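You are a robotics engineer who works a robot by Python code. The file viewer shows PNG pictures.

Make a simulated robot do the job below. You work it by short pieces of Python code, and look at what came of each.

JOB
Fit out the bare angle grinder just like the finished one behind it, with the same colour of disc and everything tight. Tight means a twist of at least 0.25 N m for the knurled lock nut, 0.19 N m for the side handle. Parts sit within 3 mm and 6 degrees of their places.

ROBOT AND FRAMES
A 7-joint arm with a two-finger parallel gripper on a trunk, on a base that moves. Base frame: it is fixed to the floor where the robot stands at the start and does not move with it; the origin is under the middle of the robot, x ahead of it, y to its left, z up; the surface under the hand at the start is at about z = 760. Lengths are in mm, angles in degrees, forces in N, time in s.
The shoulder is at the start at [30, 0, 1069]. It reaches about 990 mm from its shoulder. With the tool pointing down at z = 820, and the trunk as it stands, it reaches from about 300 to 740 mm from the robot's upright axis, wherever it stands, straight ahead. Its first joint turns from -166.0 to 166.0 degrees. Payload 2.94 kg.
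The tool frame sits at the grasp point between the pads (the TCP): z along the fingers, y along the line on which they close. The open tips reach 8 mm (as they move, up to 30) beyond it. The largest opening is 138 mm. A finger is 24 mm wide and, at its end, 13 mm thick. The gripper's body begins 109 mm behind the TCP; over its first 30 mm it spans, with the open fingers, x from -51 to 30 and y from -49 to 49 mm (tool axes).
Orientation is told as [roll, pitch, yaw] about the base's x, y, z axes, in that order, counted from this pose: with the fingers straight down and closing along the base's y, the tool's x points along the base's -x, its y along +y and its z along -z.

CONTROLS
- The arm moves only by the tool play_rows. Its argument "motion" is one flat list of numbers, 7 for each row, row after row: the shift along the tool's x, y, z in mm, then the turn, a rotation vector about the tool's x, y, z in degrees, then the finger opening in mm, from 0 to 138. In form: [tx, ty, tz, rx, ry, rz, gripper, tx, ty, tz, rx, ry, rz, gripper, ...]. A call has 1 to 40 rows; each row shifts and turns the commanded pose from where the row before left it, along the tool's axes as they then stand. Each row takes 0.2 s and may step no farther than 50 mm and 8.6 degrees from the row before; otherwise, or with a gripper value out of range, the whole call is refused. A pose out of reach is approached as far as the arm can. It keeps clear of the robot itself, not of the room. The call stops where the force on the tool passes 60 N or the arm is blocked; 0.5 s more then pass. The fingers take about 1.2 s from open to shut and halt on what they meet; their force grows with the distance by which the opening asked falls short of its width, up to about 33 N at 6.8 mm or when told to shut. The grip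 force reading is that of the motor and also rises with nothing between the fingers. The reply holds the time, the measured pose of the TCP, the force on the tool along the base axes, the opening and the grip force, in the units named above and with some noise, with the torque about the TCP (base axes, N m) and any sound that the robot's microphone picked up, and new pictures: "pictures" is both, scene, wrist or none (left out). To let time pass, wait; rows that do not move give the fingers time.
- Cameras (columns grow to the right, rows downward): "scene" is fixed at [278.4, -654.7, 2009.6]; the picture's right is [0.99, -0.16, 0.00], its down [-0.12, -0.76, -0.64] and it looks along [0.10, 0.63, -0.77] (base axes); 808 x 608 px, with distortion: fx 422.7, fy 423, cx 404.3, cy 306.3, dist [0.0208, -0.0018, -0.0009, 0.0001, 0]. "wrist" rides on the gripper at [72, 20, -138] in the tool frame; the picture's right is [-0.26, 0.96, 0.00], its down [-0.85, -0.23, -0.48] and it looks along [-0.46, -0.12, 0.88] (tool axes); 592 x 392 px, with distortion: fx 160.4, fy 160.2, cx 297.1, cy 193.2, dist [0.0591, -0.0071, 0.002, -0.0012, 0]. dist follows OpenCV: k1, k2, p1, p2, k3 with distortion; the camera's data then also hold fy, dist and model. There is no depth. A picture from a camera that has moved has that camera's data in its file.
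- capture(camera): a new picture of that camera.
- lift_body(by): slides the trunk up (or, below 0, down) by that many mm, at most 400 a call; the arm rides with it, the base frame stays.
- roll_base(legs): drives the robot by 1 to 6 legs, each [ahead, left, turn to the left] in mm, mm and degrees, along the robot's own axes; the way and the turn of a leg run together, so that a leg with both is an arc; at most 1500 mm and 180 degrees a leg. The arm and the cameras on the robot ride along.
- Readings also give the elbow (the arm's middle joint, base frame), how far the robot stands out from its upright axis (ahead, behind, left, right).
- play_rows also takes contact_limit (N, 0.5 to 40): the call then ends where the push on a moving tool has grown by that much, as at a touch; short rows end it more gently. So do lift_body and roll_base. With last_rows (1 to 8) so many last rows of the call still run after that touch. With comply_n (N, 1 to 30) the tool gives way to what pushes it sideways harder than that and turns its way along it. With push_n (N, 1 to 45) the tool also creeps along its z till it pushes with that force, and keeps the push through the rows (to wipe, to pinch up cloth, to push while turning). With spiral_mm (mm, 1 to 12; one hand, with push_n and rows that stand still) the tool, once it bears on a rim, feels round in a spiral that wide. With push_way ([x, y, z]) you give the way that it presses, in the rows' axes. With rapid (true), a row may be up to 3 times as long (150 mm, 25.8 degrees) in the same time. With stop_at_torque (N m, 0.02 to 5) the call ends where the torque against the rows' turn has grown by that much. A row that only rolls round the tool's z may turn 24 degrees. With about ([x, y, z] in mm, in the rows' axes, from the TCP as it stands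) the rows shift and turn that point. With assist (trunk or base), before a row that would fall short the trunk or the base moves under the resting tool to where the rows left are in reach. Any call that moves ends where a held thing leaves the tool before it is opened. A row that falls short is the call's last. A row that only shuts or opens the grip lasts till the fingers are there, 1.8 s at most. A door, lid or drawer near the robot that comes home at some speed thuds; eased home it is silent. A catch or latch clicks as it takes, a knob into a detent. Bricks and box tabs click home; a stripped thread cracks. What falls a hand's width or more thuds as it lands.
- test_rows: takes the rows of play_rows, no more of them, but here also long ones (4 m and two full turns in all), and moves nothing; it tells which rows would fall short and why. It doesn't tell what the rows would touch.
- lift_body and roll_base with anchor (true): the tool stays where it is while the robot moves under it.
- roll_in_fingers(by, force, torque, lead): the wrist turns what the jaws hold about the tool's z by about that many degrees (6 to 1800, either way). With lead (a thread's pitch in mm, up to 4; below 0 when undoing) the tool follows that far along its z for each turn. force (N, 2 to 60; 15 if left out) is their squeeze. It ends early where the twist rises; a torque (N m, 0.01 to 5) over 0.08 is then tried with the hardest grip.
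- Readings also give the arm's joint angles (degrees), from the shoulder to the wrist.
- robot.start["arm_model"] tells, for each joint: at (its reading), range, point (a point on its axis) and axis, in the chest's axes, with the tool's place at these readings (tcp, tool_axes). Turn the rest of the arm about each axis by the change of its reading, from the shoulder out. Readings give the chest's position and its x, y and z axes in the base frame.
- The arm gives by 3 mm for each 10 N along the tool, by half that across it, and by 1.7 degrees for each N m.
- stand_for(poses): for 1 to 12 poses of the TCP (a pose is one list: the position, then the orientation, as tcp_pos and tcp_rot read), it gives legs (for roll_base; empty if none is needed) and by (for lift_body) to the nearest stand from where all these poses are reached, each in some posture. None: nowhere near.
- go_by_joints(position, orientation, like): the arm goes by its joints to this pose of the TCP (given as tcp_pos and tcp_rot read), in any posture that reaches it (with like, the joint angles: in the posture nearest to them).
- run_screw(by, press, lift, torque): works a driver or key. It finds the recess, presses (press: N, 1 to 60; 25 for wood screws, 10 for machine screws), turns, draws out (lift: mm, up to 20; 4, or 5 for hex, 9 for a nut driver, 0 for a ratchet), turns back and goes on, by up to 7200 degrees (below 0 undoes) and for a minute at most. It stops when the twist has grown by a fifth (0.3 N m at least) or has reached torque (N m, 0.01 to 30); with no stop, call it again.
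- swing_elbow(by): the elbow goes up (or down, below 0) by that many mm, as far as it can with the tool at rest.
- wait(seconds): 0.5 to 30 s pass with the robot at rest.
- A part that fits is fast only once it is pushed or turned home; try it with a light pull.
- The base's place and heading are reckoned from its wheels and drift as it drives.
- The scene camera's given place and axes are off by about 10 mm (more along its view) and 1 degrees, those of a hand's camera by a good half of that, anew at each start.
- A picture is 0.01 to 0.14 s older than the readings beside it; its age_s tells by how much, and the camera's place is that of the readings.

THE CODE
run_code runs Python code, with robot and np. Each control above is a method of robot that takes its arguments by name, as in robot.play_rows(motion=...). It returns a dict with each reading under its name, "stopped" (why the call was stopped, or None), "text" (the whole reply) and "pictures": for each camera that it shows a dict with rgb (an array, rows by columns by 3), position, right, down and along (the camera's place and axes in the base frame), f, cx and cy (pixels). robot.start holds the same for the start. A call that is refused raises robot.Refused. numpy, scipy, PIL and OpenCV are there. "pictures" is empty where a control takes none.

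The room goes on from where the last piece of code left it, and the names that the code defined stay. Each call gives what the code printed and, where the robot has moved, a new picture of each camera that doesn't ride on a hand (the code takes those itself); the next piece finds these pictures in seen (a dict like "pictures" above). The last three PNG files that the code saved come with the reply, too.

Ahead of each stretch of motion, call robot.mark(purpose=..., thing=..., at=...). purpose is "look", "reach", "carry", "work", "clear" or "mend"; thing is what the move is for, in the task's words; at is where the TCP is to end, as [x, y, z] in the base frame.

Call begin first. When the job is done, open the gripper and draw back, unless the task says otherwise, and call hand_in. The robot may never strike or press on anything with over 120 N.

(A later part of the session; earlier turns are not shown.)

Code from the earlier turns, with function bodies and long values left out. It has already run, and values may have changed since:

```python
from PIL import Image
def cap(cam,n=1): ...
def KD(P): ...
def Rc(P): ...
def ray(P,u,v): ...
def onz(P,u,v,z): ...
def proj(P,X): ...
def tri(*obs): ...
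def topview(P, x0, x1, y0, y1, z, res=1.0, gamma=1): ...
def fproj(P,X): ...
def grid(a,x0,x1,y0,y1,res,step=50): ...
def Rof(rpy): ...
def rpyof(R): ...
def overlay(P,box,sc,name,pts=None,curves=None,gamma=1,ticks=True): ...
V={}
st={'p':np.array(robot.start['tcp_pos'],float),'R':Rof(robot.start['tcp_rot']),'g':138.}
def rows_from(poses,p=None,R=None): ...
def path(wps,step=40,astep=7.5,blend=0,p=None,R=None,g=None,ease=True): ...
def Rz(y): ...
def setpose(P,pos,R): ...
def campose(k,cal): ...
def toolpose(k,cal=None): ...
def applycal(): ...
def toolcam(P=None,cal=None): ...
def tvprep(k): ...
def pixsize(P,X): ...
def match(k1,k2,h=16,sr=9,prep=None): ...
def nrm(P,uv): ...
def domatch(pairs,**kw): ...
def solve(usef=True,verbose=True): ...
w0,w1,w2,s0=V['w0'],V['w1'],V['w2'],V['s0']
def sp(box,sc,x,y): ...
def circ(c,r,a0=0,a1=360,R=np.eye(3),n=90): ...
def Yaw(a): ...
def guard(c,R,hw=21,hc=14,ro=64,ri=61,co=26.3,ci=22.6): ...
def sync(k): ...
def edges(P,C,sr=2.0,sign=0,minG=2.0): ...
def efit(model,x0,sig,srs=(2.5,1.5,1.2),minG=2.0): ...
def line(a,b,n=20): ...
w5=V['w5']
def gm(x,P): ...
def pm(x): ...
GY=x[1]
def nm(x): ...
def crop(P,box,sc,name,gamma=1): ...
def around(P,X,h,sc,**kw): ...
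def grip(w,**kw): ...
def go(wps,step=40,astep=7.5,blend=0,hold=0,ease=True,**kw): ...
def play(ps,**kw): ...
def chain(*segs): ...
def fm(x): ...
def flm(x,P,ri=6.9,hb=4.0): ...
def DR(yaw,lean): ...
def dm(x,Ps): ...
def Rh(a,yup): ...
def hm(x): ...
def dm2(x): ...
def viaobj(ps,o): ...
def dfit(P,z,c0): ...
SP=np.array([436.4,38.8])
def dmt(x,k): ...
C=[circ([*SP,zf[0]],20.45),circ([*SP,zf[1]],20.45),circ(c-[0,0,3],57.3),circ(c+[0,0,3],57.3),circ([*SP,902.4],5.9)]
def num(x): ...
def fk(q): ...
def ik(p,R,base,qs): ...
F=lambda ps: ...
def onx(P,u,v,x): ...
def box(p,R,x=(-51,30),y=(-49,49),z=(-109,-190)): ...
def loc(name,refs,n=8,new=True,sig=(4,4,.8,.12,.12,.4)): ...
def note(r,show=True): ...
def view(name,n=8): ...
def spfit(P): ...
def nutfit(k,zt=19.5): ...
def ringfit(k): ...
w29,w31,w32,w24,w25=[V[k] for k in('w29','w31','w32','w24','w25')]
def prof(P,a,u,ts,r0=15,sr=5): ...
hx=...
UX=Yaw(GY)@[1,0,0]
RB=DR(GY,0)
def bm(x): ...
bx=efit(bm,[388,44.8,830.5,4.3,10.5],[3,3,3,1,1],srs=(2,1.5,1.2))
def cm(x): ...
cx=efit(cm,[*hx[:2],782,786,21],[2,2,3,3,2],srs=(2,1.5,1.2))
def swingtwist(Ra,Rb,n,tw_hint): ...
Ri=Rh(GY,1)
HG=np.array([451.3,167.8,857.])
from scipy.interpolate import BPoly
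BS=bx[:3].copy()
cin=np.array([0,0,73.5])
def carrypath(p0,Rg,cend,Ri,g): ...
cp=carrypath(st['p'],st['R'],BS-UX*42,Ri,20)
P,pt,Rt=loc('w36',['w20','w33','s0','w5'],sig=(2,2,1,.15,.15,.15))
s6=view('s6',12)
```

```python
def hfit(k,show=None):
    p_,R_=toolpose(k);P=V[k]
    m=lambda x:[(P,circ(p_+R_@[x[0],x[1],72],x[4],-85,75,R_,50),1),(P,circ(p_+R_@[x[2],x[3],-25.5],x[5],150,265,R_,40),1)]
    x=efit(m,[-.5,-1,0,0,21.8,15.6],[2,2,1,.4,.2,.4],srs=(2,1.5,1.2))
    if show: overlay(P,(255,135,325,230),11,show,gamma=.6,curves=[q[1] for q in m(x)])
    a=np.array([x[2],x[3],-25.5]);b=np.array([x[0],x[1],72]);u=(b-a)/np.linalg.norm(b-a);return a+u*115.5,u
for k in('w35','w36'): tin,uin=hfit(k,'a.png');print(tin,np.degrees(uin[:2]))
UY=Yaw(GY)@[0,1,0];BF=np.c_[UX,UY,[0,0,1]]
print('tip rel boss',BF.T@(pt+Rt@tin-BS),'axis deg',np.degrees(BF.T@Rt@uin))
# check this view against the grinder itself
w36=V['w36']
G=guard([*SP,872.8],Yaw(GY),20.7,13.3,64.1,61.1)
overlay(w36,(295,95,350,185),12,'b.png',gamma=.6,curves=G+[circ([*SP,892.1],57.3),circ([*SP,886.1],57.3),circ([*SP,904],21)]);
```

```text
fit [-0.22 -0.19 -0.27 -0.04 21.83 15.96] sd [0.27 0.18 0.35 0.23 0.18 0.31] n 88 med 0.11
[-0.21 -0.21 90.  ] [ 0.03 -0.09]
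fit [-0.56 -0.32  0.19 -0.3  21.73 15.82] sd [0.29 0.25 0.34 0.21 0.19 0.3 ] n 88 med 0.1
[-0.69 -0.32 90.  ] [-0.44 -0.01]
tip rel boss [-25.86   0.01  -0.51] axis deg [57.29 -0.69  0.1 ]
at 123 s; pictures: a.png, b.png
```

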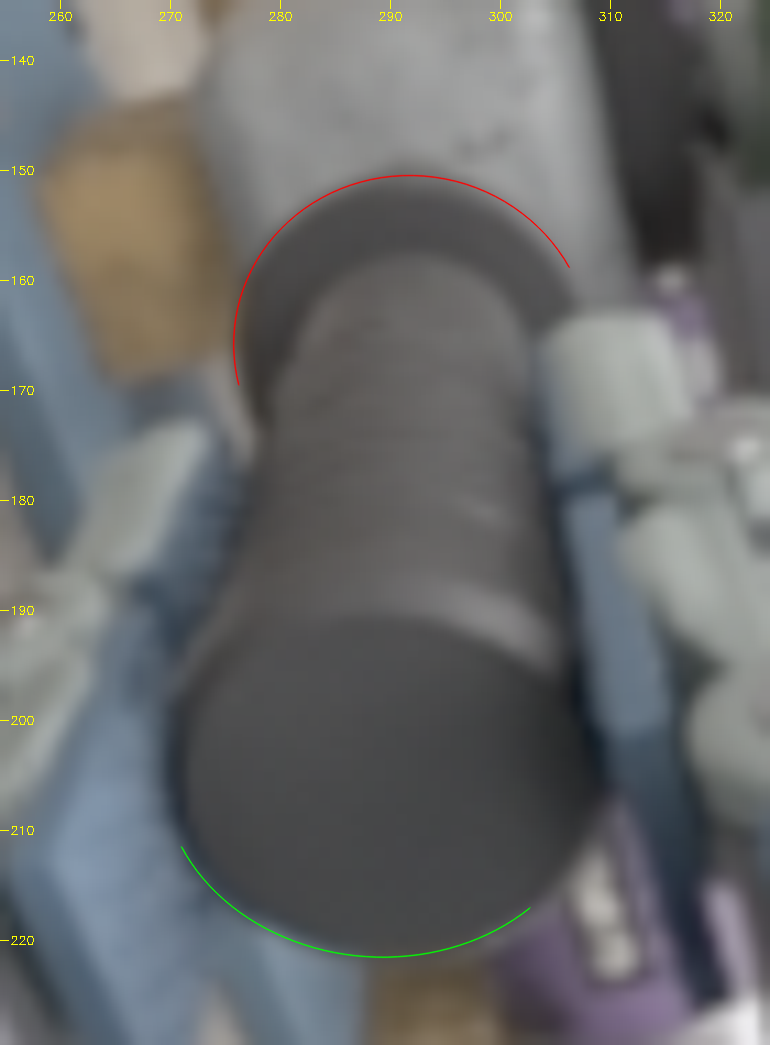

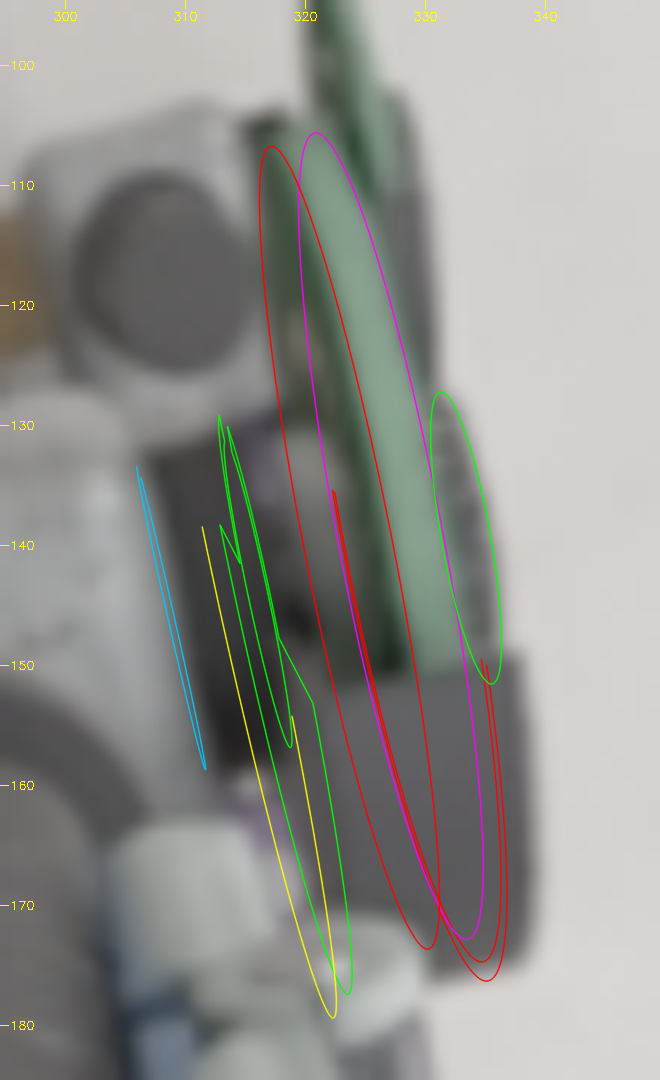

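```python
tc=st['p']+st['R']@tin;Ri2=Yaw(.4)@st['R']
play(viaobj(path([(tc+UX*22.5+[0,0,.5],Ri2,20)],p=tc,step=7),tin))
def hloc(k,refs=('w36','w20','w33','s0')):
    global P,pt,Rt
    P,pt,Rt=loc(k,refs,sig=(2,2,1,.15,.15,.15));t_,u_=hfit(k,'a.png')
    e=BF.T@(pt+Rt@t_-BS);print('in hand',t_,'tip rel boss',e,'axis deg',np.degrees(BF.T@Rt@u_)[1:]);return e
e=hloc('w37')
def dchk(k):
    return efit(lambda x:[(V[k],circ([*(SP+x[0]*UY[:2]),x[1]+3],57.2,100,140,n=25)),(V[k],circ([*(SP+x[0]*UY[:2]),x[1]-3],57.2,90,165,n=35)),(V[k],line([*(SP+x[0]*UY[:2]-61.3*UX[:2]),873],[*(SP+x[0]*UY[:2]-61.3*UX[:2]),890]))],[0,889],[2,2],srs=(1.5,1.2))
for k in('w36','w37'): dchk(k)
```

```text
t 124.4 pos [301.7, 54.5, 829.9] rot [90.0, -0.2, -96.6] F [0.2, 0.7, -1.2] T [-0.02, 0.02, -0.01] w 31.7 gf 33.3 stop None 
  q [-70.9, 66.7, -3.4, 117.7, -79.1, 86.2, -86.5]
   joints allow a turn about the tool's z of : [270.0, -80.0]
  world [296.86  56.07 829.9 ] [ 90.    -0.2  -95.89]
TOOL [296.76  55.15 829.28] [ 90.1   -0.32 -96.1 ] dv [ 0.72 -0.76  0.26 -0.05 -0.09 -0.12] n 258 | cmd [296.82  54.16 830.87] [ 90.    -0.   -96.04]
fit [-0.71 -0.7   0.2  -0.27 21.7  15.81] sd [0.28 0.24 0.35 0.21 0.18 0.3 ] n 90 med 0.11
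in hand [-0.88 -0.78 89.99] tip rel boss [-3.17 -0.   -1.72] axis deg [-0.2  -0.15]
fit [  0.46 889.04] sd [0.23 0.14] n 79 med 0.11
fit [  0.12 889.  ] sd [0.25 0.14] n 74 med 0.15
at 124 s; pictures: scene, a.png
```

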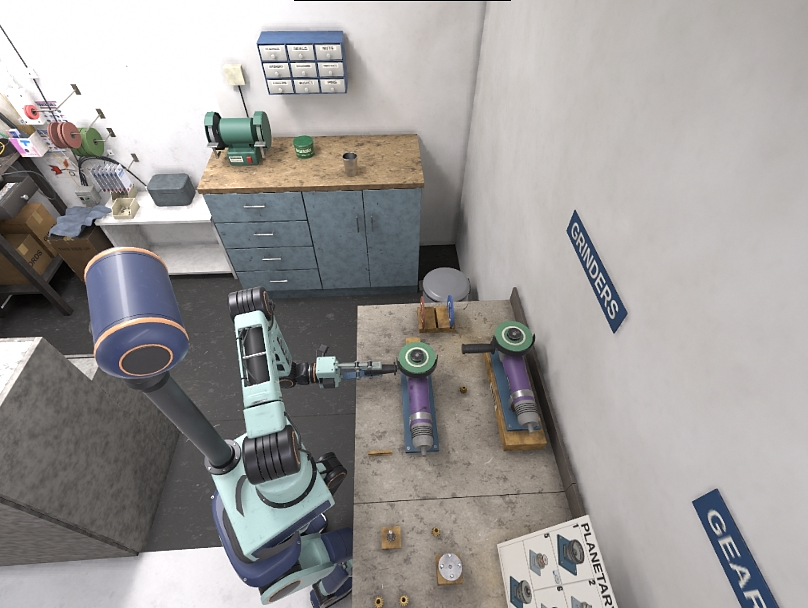

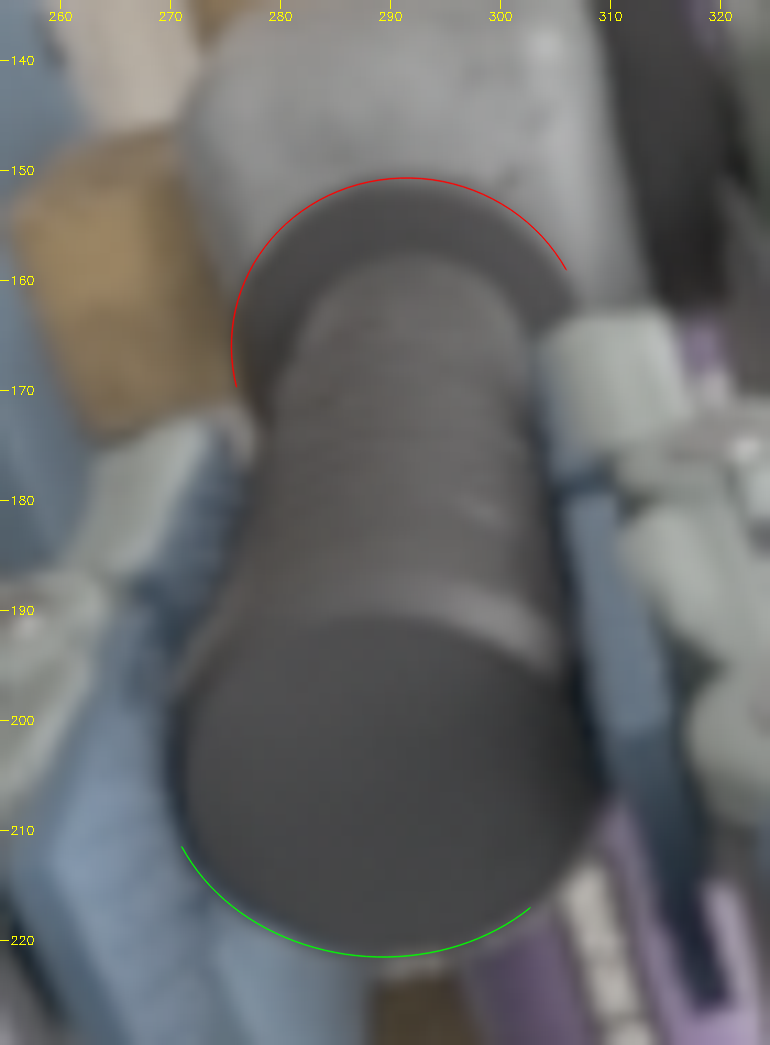

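```python
p0=st['p']+[0,0,1.1]+.4*UY;Rk=st['R']
r=play([(p0+UX*d,Rk,20) for d in (.7,1.7,2.8,4,5.2,6.4,7.6,8.8,10,11.2,12.4)],contact_limit=4)
e=hloc('w38');dchk('w38')
```

```text
t 126.8 pos [310.0, 51.8, 831.5] rot [90.0, -0.2, -96.7] F [-0.1, 2.5, -3.1] T [0.03, 0.04, -0.04] w 31.7 gf 32.8 stop stopped in row 10: the force on the tool changed by as much as was asked; the commanded pose now lies on the row's line, as far along as the tool got 
  q [-70.1, 66.6, -4.1, 118.0, -80.1, 85.5, -86.4]
   joints allow a turn about the tool's z of : [270.0, -80.0]
   stopped in row 10 : the force on the tool changed by as much as was asked; the commanded pose now lies on the row's line, as far along as the tool got
  world [305.19  53.47 831.5 ] [ 90.    -0.2  -95.99]
TOOL [305.75  54.22 829.54] [ 90.04  -0.33 -96.14] dv [ 0.61  0.13  0.92 -0.11 -0.03 -0.13] n 245 | cmd [305.19  53.47 831.5 ] [ 90.    -0.2  -95.99]
fit [-0.94 -0.41  0.11 -0.21 21.74 15.73] sd [0.3  0.25 0.37 0.22 0.18 0.31] n 90 med 0.2
in hand [-1.14 -0.45 89.99] tip rel boss [ 5.86 -0.23 -1.21] axis deg [-0.32 -0.07]
fit [  0.4  888.88] sd [0.24 0.13] n 75 med 0.19
at 127 s; pictures: scene, a.png
```

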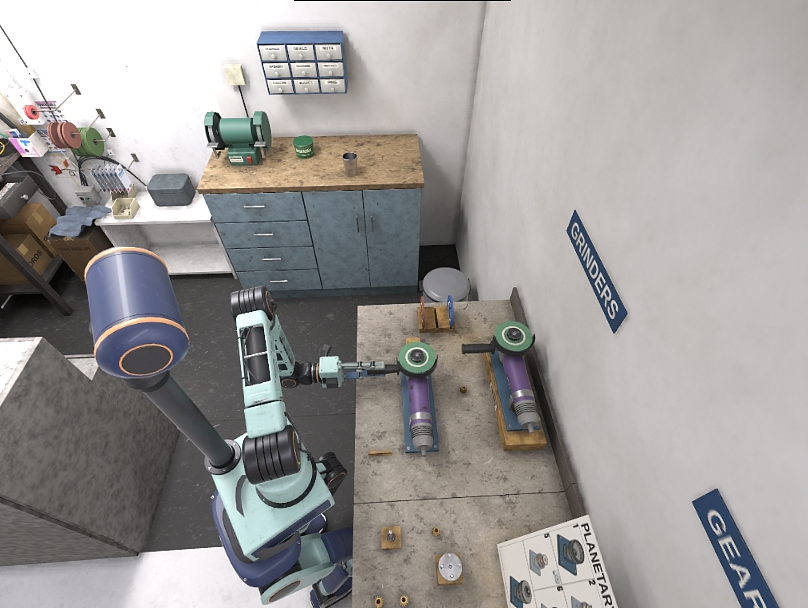

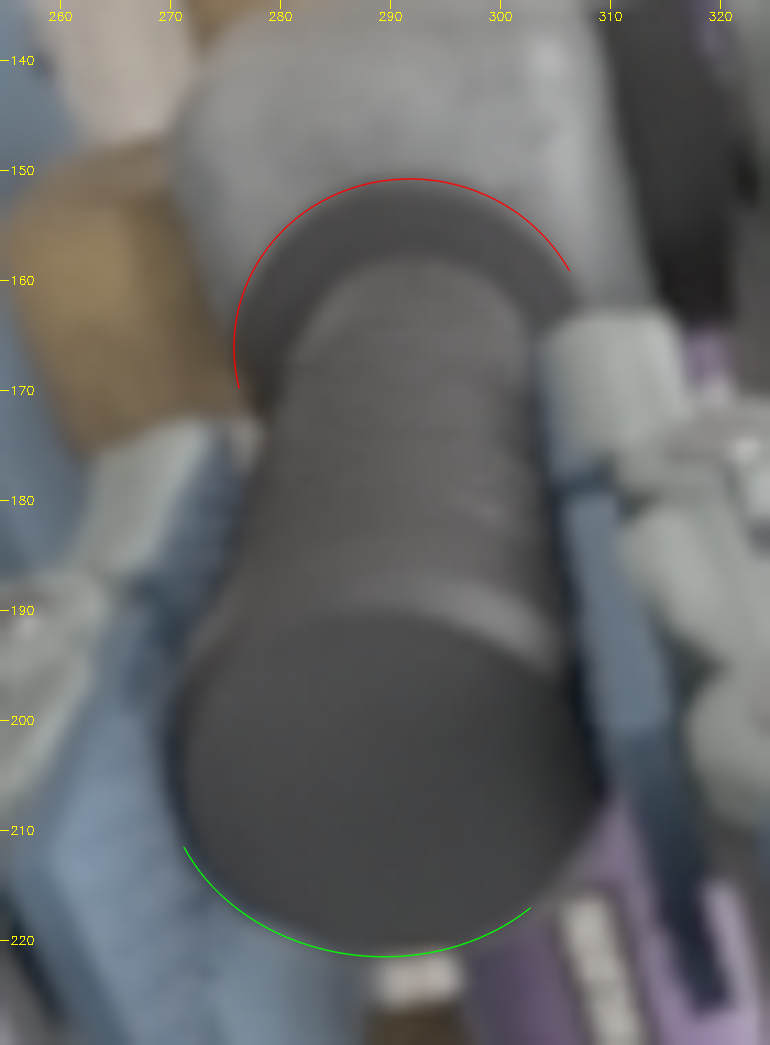

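```python
robot.mark(purpose='work',thing='side handle',at=list(BS-UX*78))
r=note(robot.play_rows(motion=[.3,-.3,0,0,0,6,20]+[0,0,0,0,0,18,20]*13,push_n=5,about=[-.7,-.3,88.],stop_at_torque=.2))
e=hloc('w39',('w36','w20','w2','s0','w5'))
overlay(P,(0,0,592,392),2.5,'b.png');
s7=view('s7',12);overlay(s7,(355,345,425,395),16,'c.png',gamma=.7);
```

```text
t 130.1 pos [310.2, 52.2, 829.7] rot [-89.8, -59.9, 82.5] F [-4.7, 3.2, -0.9] T [-0.01, 0.09, -0.39] w 31.7 gf 33.0 stop None 
  q [-87.2, 70.2, -21.1, 117.5, -68.8, 69.2, 148.4]
   joints allow a turn about the tool's z of : [30.0, -320.0]
  world [305.39  53.87 829.7 ] [-89.8  -59.9   83.21]
no matches
TOOL [304.98  53.4  829.93] [-89.85 -59.69  83.22] dv None n 0 | cmd [305.39  53.87 829.7 ] [-89.8  -59.9   83.21]
fit [-0.33  0.44 -0.33  0.08 21.78 15.74] sd [0.26 0.18 0.42 0.26 0.17 0.35] n 81 med 0.1
in hand [-0.33  0.5  90.  ] tip rel boss [ 5.19 -0.2  -0.53] axis deg [-0.03 -0.18]
at 130 s; pictures: scene, a.png, b.png, c.png
```

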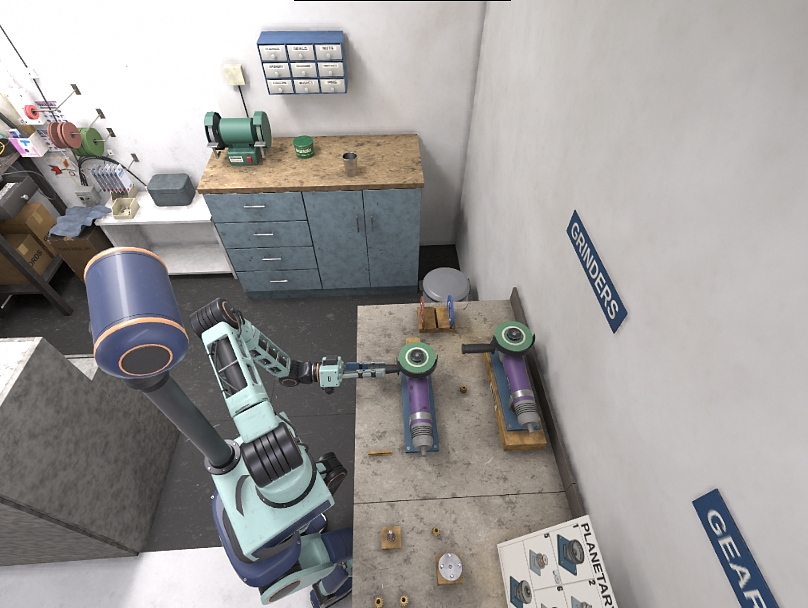

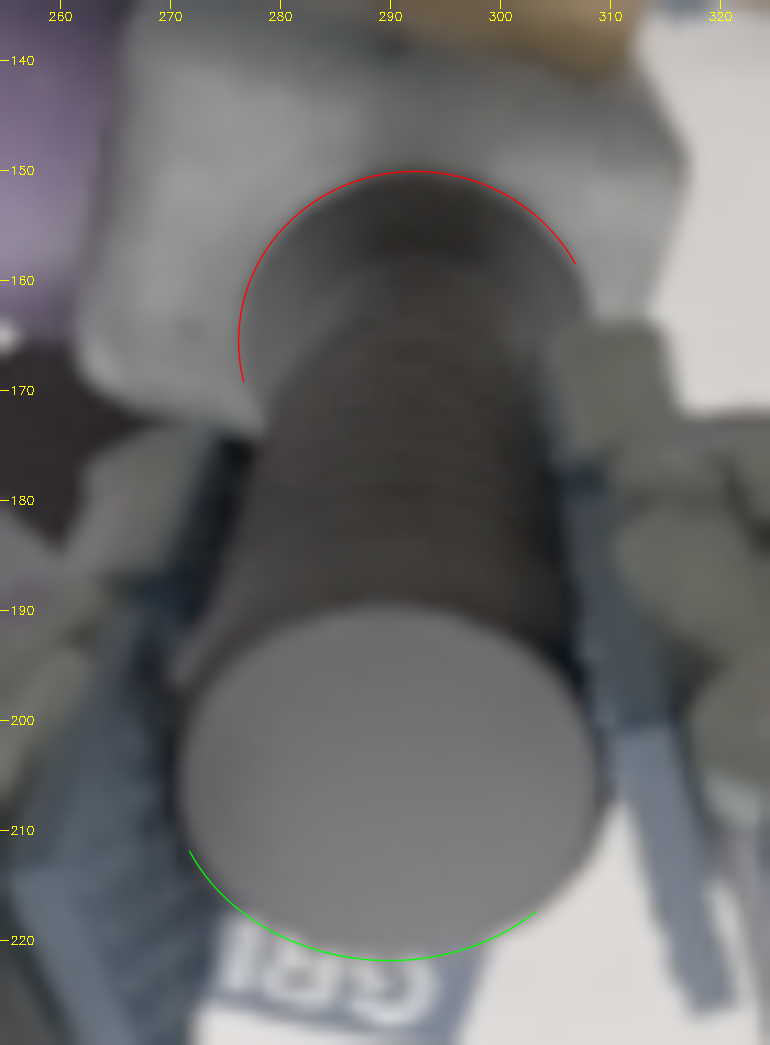

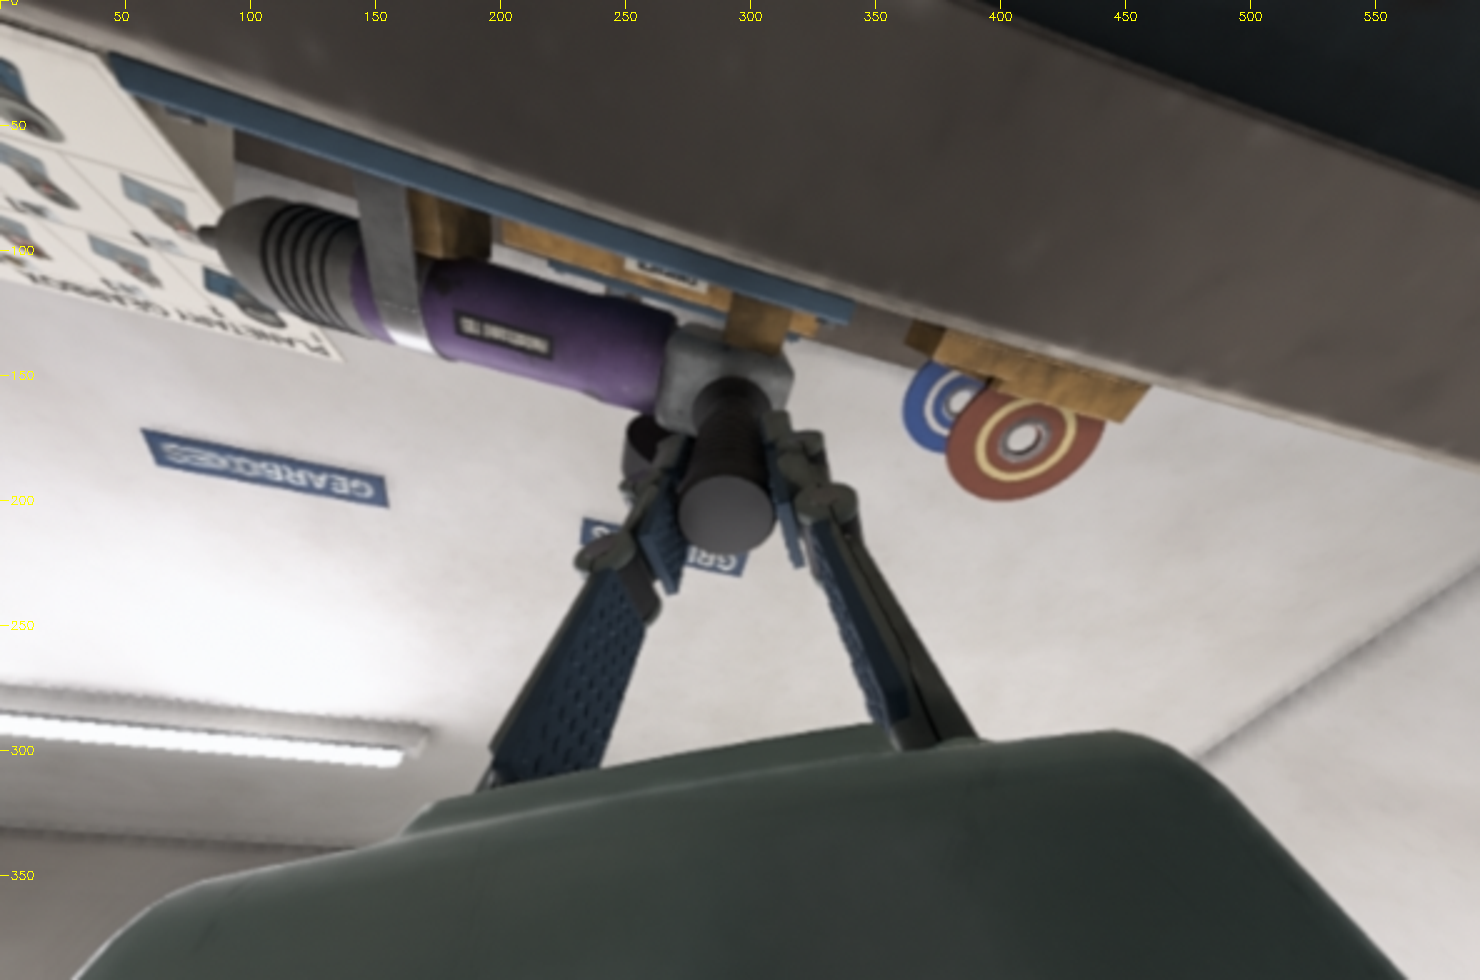

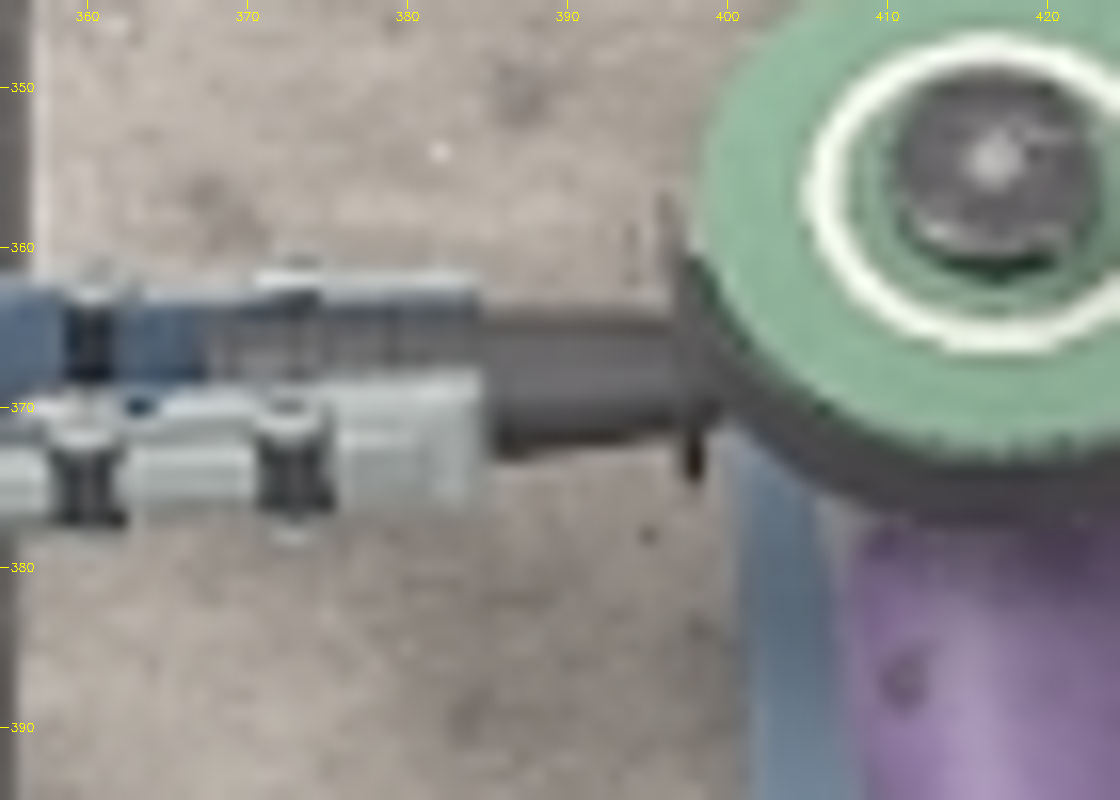

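```python
r=note(robot.play_rows(motion=[0,0,-1,0,0,0,20]*4,contact_limit=10))
e=hloc('w40',('w36','w2'))
```

```text
t 131.1 pos [310.2, 52.2, 829.7] rot [-89.8, -59.9, 82.6] F [3.2, 3.9, -2.5] T [0.03, 0.0, -0.56] w 31.7 gf 32.4 stop None 
  q [-87.3, 70.2, -21.1, 117.6, -68.8, 69.2, 148.5]
   joints allow a turn about the tool's z of : [30.0, -320.0]
  world [305.39  53.87 829.7 ] [-89.8  -59.9   83.31]
no matches
TOOL [304.99  53.41 829.9 ] [-89.82 -59.74  83.26] dv None n 0 | cmd [305.39  53.87 829.7 ] [-89.8  -59.9   83.31]
fit [-0.21  0.35 -0.38  0.11 21.77 15.75] sd [0.27 0.18 0.42 0.27 0.17 0.35] n 81 med 0.11
in hand [-0.18  0.39 90.  ] tip rel boss [ 5.2  -0.25 -0.66] axis deg [-0.07 -0.25]
at 131 s; pictures: scene, a.png
```

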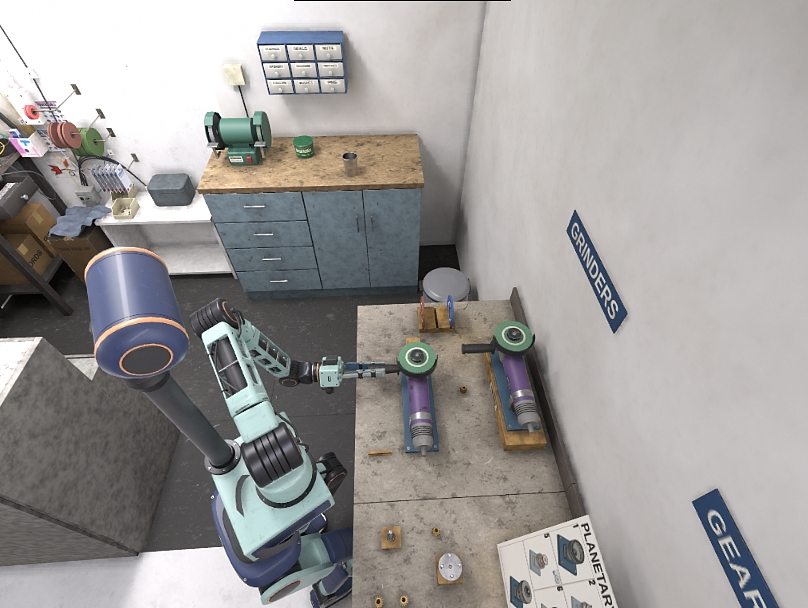

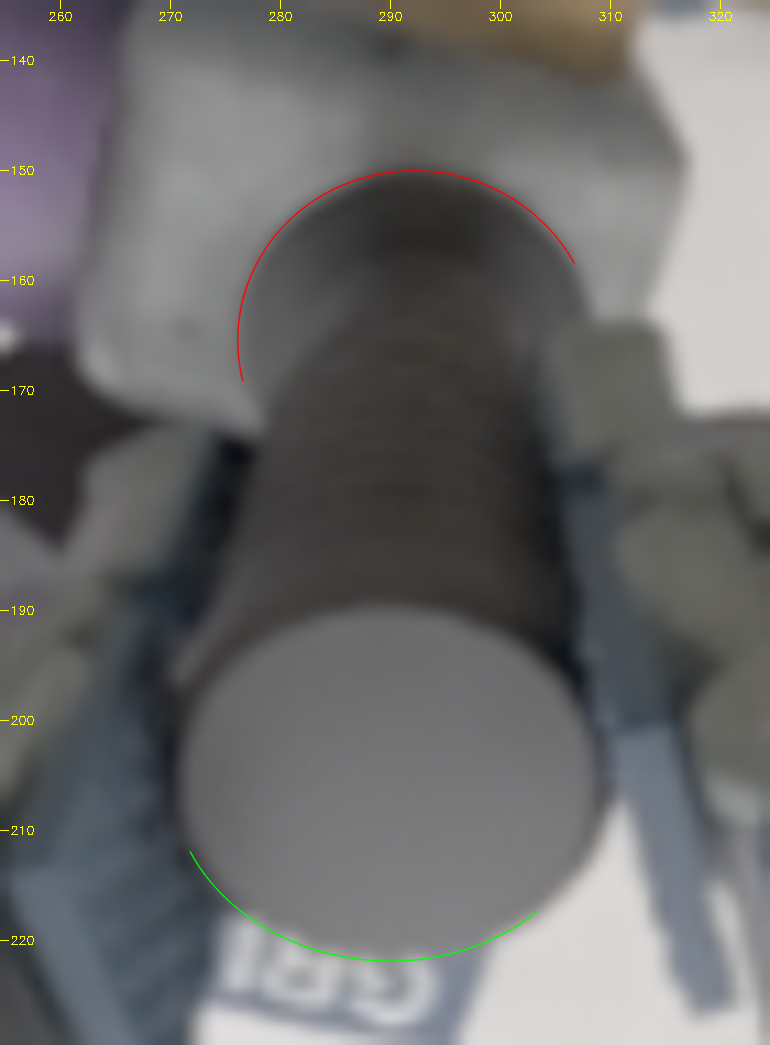

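```python
r=note(robot.roll_in_fingers(by=1800,force=15,torque=.31,lead=1.5));print(r['text'])
e=hloc('w41',('w36','w20','w2','s0','w5'))
overlay(P,(0,0,592,392),2.5,'b.png');
s8=view('s8',12);overlay(s8,(355,345,425,395),16,'c.png',gamma=.7);
```

```text
t 182.4 pos [315.7, 51.5, 829.4] rot [-91.5, 66.0, 81.3] F [-1.3, 0.3, 1.0] T [0.0, 0.01, 0.01] w 47.0 gf 0.1 stop the twist at the wrist rose to the torque asked for 
  q [-75.6, 67.9, -10.4, 117.2, -76.7, 80.1, 26.2]
   mean force : [0.13, 0.1, 0.4]
   fingers rolled : 1189.0
   strokes : 9
  world [310.9   53.24 829.4 ] [-91.5   66.    82.01]
time: 182.4
tcp_pos: [315.7, 51.5, 829.4]
tcp_rot: [-91.5, 66.0, 81.3]
force: [-1.3, 0.3, 1.0]
mean force: [0.13, 0.1, 0.4]
torque: [0.0, 0.01, 0.01]
grip_width: 47.0
gripper_force: 0.1
joint angles: [-75.6, 67.9, -10.4, 117.2, -76.7, 80.1, 26.2]
elbow: [-11.6, 74.1, 1172.1]
trunk travel left (down, up): [-290.0, 164.0]
robot x, y, heading: [15.2, -282.9, 24.9]
stands out: [455.0, 283.0, 404.0, 283.0]
chest position: [17.9, -280.3, 1070.6]
chest axes: [[0.9064, 0.4224, 0.0], [-0.4224, 0.9064, 0.0], [0.0, 0.0, 1.0]]
fingers rolled: 1189.0
strokes: 9
stopped: the twist at the wrist rose to the torque asked for
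TOOL [312.09  53.58 830.33] [-90.94  66.25  82.46] dv [ 0.79  0.33 -0.4  -0.02  0.19  0.01] n 179 | cmd [310.9   53.24 829.4 ] [-91.5   66.    82.01]
fit [-2.04  0.46 -1.15  0.15 21.86 15.86] sd [0.35 0.2  0.35 0.22 0.18 0.31] n 89 med 0.17
in hand [-2.2   0.51 89.99] tip rel boss [12.24  0.55 -1.67] axis deg [-0.2  -0.18]
at 182 s; pictures: scene, a.png, b.png, c.png
```

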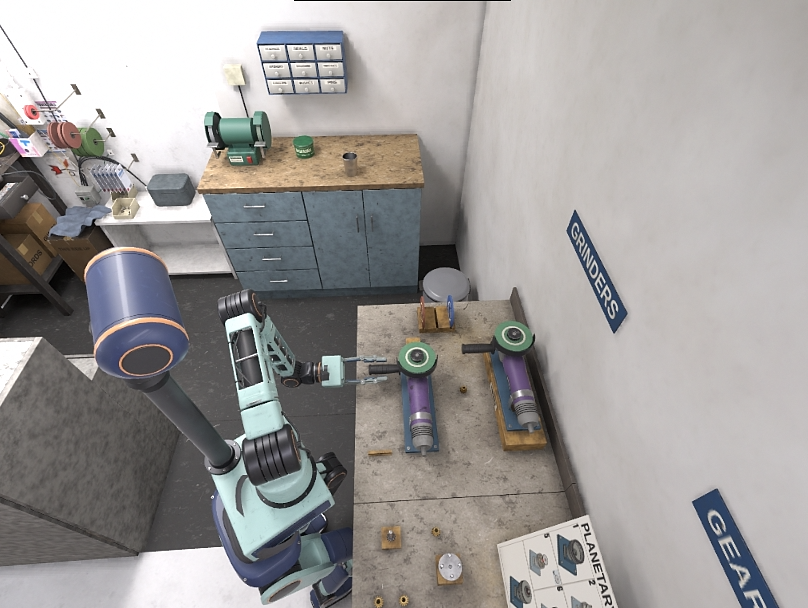

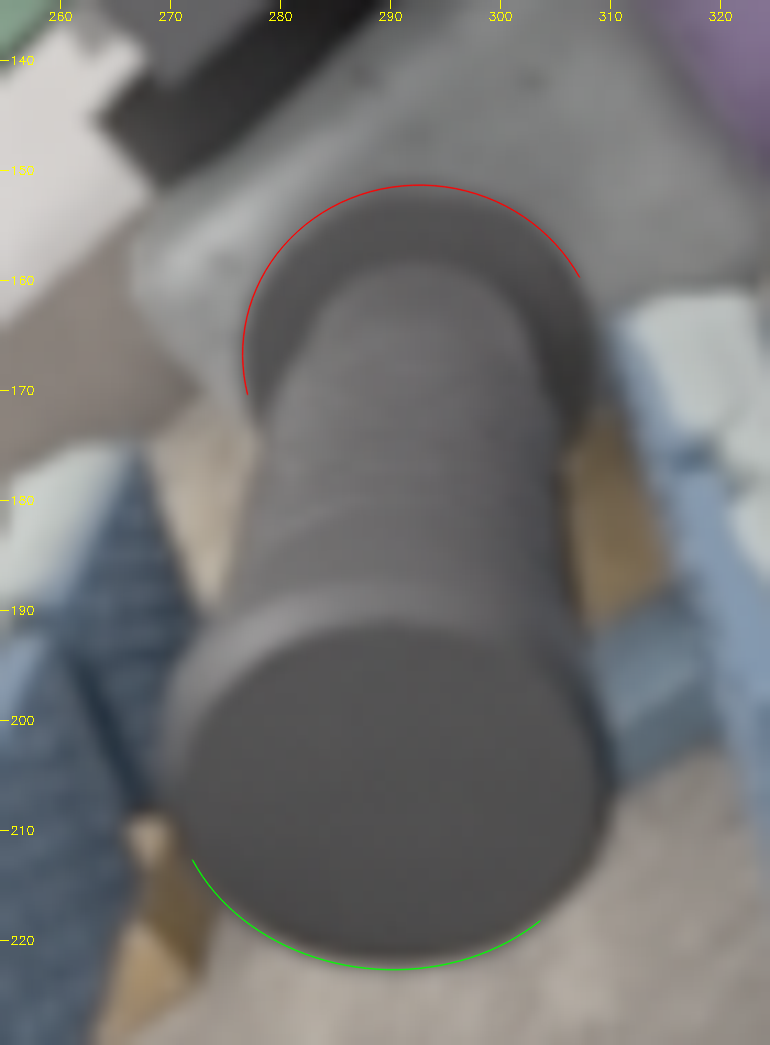

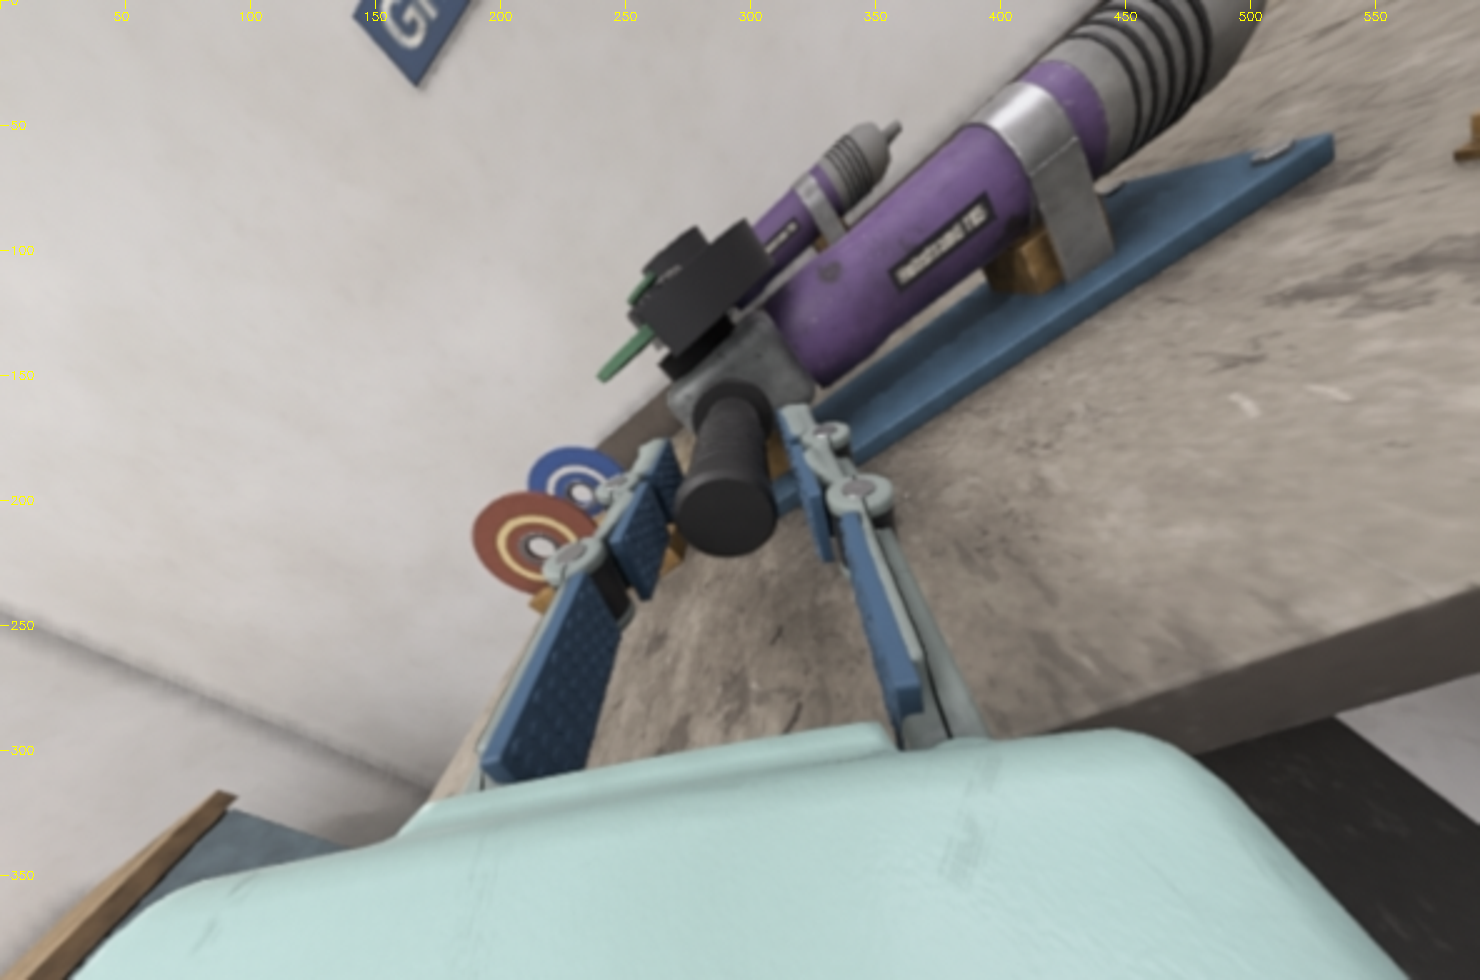

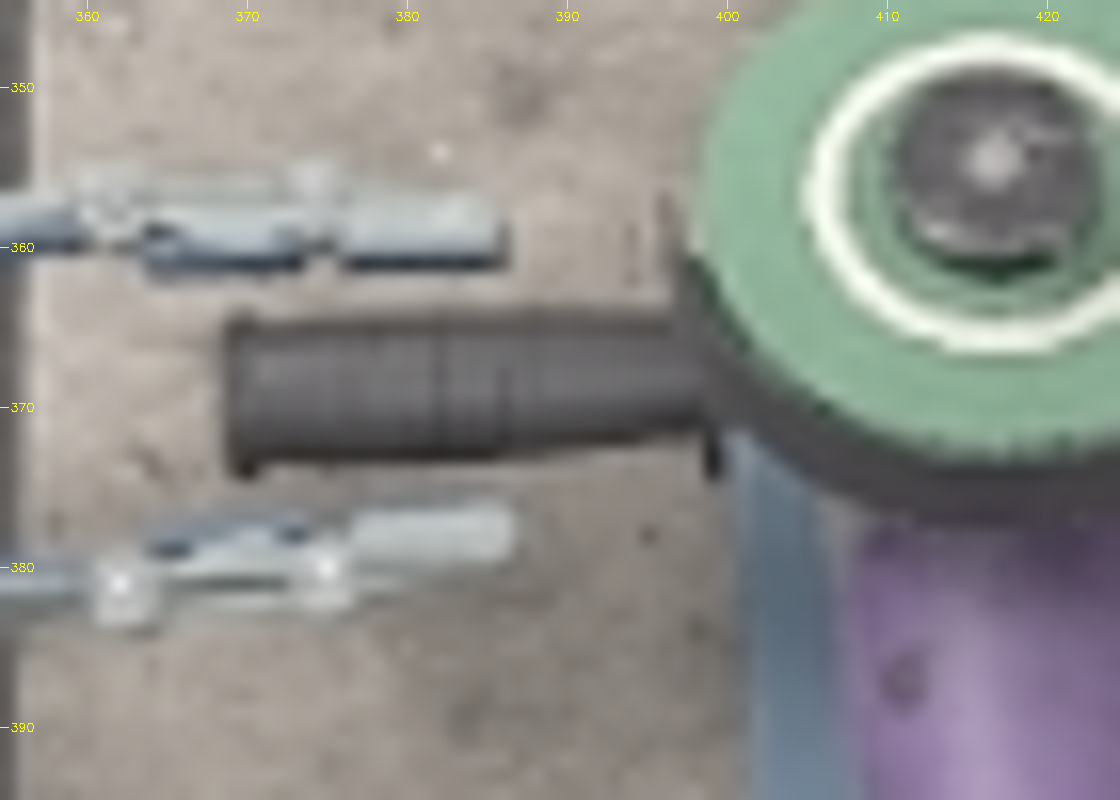

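```python
w41=V['w41']
X0=tri((s0,*sp((450,305),12,765,368)),(w24,1036/2.5,728/2.5))[0];print(X0)
def fd(x):
    c=x[:3]
    return [(s0,circ(c,36,n=60),1),(s0,circ(c,29.6,n=60),-1),(s0,circ(c,57.2,20,140,n=40)),(w24,circ(c,36,100,200,n=40),1),(w24,circ(c,29.6,100,200,n=40),-1)]
fdx=efit(fd,[*onz(s0,*sp((450,305),12,765,368),932)],[8,8,8],srs=(3,2,1.2))
FS=fdx[:3]
E0=tri((s0,*sp((450,305),12,152,528)),(w29,162.3,147.5),(w36,308.8,117.6),(w5,364.5,231.5));print('finished handle end',E0,'rel. its disc',BF.T@(E0[0]-FS))
fe=efit(lambda x:[(w29,circ(x[:3],15.7,100,260,RB,30)),(w36,circ(x[:3],15.7,0,360,RB,40)),(w38,circ(x[:3],15.7,0,360,RB,40)),(w5,circ(x[:3],15.7,100,260,RB,30)),(s0,circ(x[:3],15.7,90,200,RB,20))],E0[0],[3,3,3],srs=(2,1.2))
print('finished',BF.T@(fe-FS))
me=efit(lambda x:[(w41,circ(x[:3],15.7,100,230,RB,30)),(s8,circ(x[:3],15.7,90,200,RB,20))],BS-UX*104,[3,3,3],srs=(2,1.2))
print('mine',BF.T@(me-np.r_[SP,892.1]))
C=lambda c:guard(c+[0,0,-19.3],Yaw(GY),24,13.3,64.1,61.1)[:1]+[circ(c+[0,0,12],20.7),circ(c,57.3),circ(c+BF@(BF.T@(me-np.r_[SP,892.1])),15.7,R=RB),circ(c+(me-np.r_[SP,892.1])+UX*96,21.8,R=RB)]
Image.fromarray(np.hstack([overlay(s8,(360,335,445,390),10,'/tmp/t.bmp',gamma=.7,curves=C(np.r_[SP,892.1])),overlay(s8,(455,312,540,367),10,'/tmp/t.bmp',gamma=.7,curves=C(FS))])).save('a.png')
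```

```text
[737.56  35.12 942.74]
fit [741.51  40.99 931.56] sd [0.38 0.34 0.42] n 198 med 0.1
finished handle end (array([588.43,  53.27, 877.71]), [1.0, 1.7, 2.4, 2.0]) rel. its disc [-153.5    -4.97  -53.85]
Traceback (most recent call last):
  File "code67", line 10, in <module>
    fe=efit(lambda x:[(w29,circ(x[:3],15.7,100,260,RB,30)),(w36,circ(x[:3],15.7,0,360,RB,40)),(w38,circ(x[:3],15.7,0,360,RB,40)),(w5,circ(x[:3],15.7,100,260,RB,30)),(s0,circ(x[:3],15.7,90,200,RB,20))],E0[0],[3,3,3],srs=(2,1.2))
  File "code15", line 16, in efit
    E=[edges(m[0],m[1],sr,m[2] if len(m)>2 else 0,minG) for m in model(x)]
                                                                 ~~~~~^^^
  File "code67", line 10, in <lambda>
    fe=efit(lambda x:[(w29,circ(x[:3],15.7,100,260,RB,30)),(w36,circ(x[:3],15.7,0,360,RB,40)),(w38,circ(x[:3],15.7,0,360,RB,40)),(w5,circ(x[:3],15.7,100,260,RB,30)),(s0,circ(x[:3],15.7,90,200,RB,20))],E0[0],[3,3,3],srs=(2,1.2))
                                                                                               ^^^
NameError: name 'w38' is not defined
at 182 s; pictures: none, as the robot has not moved
```

```python
w38=V['w38']
def fd(x):
    c=x[:3]
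    return [(s0,circ(c,36,n=60),1),(s0,circ(c,29.6,n=60),-1),(s0,circ(c,57.2,20,140,n=40)),(w24,circ(c,36,100,200,n=40),1),(w24,circ(c,29.6,100,200,n=40),-1)]
fdx=efit(fd,[*onz(s0,*sp((450,305),12,765,368),941)],[8,8,8],srs=(3,2,1.2));FS=fdx[:3]
fe=efit(lambda x:[(w29,circ(x[:3],15.7,100,260,RB,30)),(w36,circ(x[:3],15.7,0,360,RB,40)),(w38,circ(x[:3],15.7,0,360,RB,40)),(w5,circ(x[:3],15.7,100,260,RB,30)),(s0,circ(x[:3],15.7,90,200,RB,20))],E0[0],[3,3,3],srs=(2,1.2))
print('finished',BF.T@(fe-FS))
me=efit(lambda x:[(w41,circ(x[:3],15.7,100,230,RB,30)),(s8,circ(x[:3],15.7,90,200,RB,20))],BS-UX*104,[3,3,3],srs=(2,1.2))
print('mine',BF.T@(me-np.r_[SP,892.1]))
C=lambda c:guard(c+[0,0,-19.3],Yaw(GY),24,13.3,64.1,61.1)[:1]+[circ(c+[0,0,12],20.7),circ(c,57.3),circ(c+(me-np.r_[SP,892.1]),15.7,R=RB),circ(c+(me-np.r_[SP,892.1])+UX*96,21.8,R=RB)]
Image.fromarray(np.hstack([overlay(s8,(360,335,445,390),10,'/tmp/t.bmp',gamma=.7,curves=C(np.r_[SP,892.1])),overlay(s8,(455,312,540,367),10,'/tmp/t.bmp',gamma=.7,curves=C(FS))])).save('a.png')
overlay(w24,(360,200,460,305),9,'b.png',gamma=.7,curves=C(FS)+[circ(FS,36)]);
```

```text
fit [736.83  34.04 942.3 ] sd [0.34 0.22 0.25] n 240 med 0.1
fit [586.02  51.69 879.6 ] sd [0.27 0.22 0.39] n 139 med 0.19
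finished [-151.83    0.63  -62.71]
fit [283.28  55.25 830.77] sd [0.49 0.27 0.33] n 50 med 0.1
mine [-154.     -0.82  -61.33]
at 182 s; pictures: a.png, b.png
```

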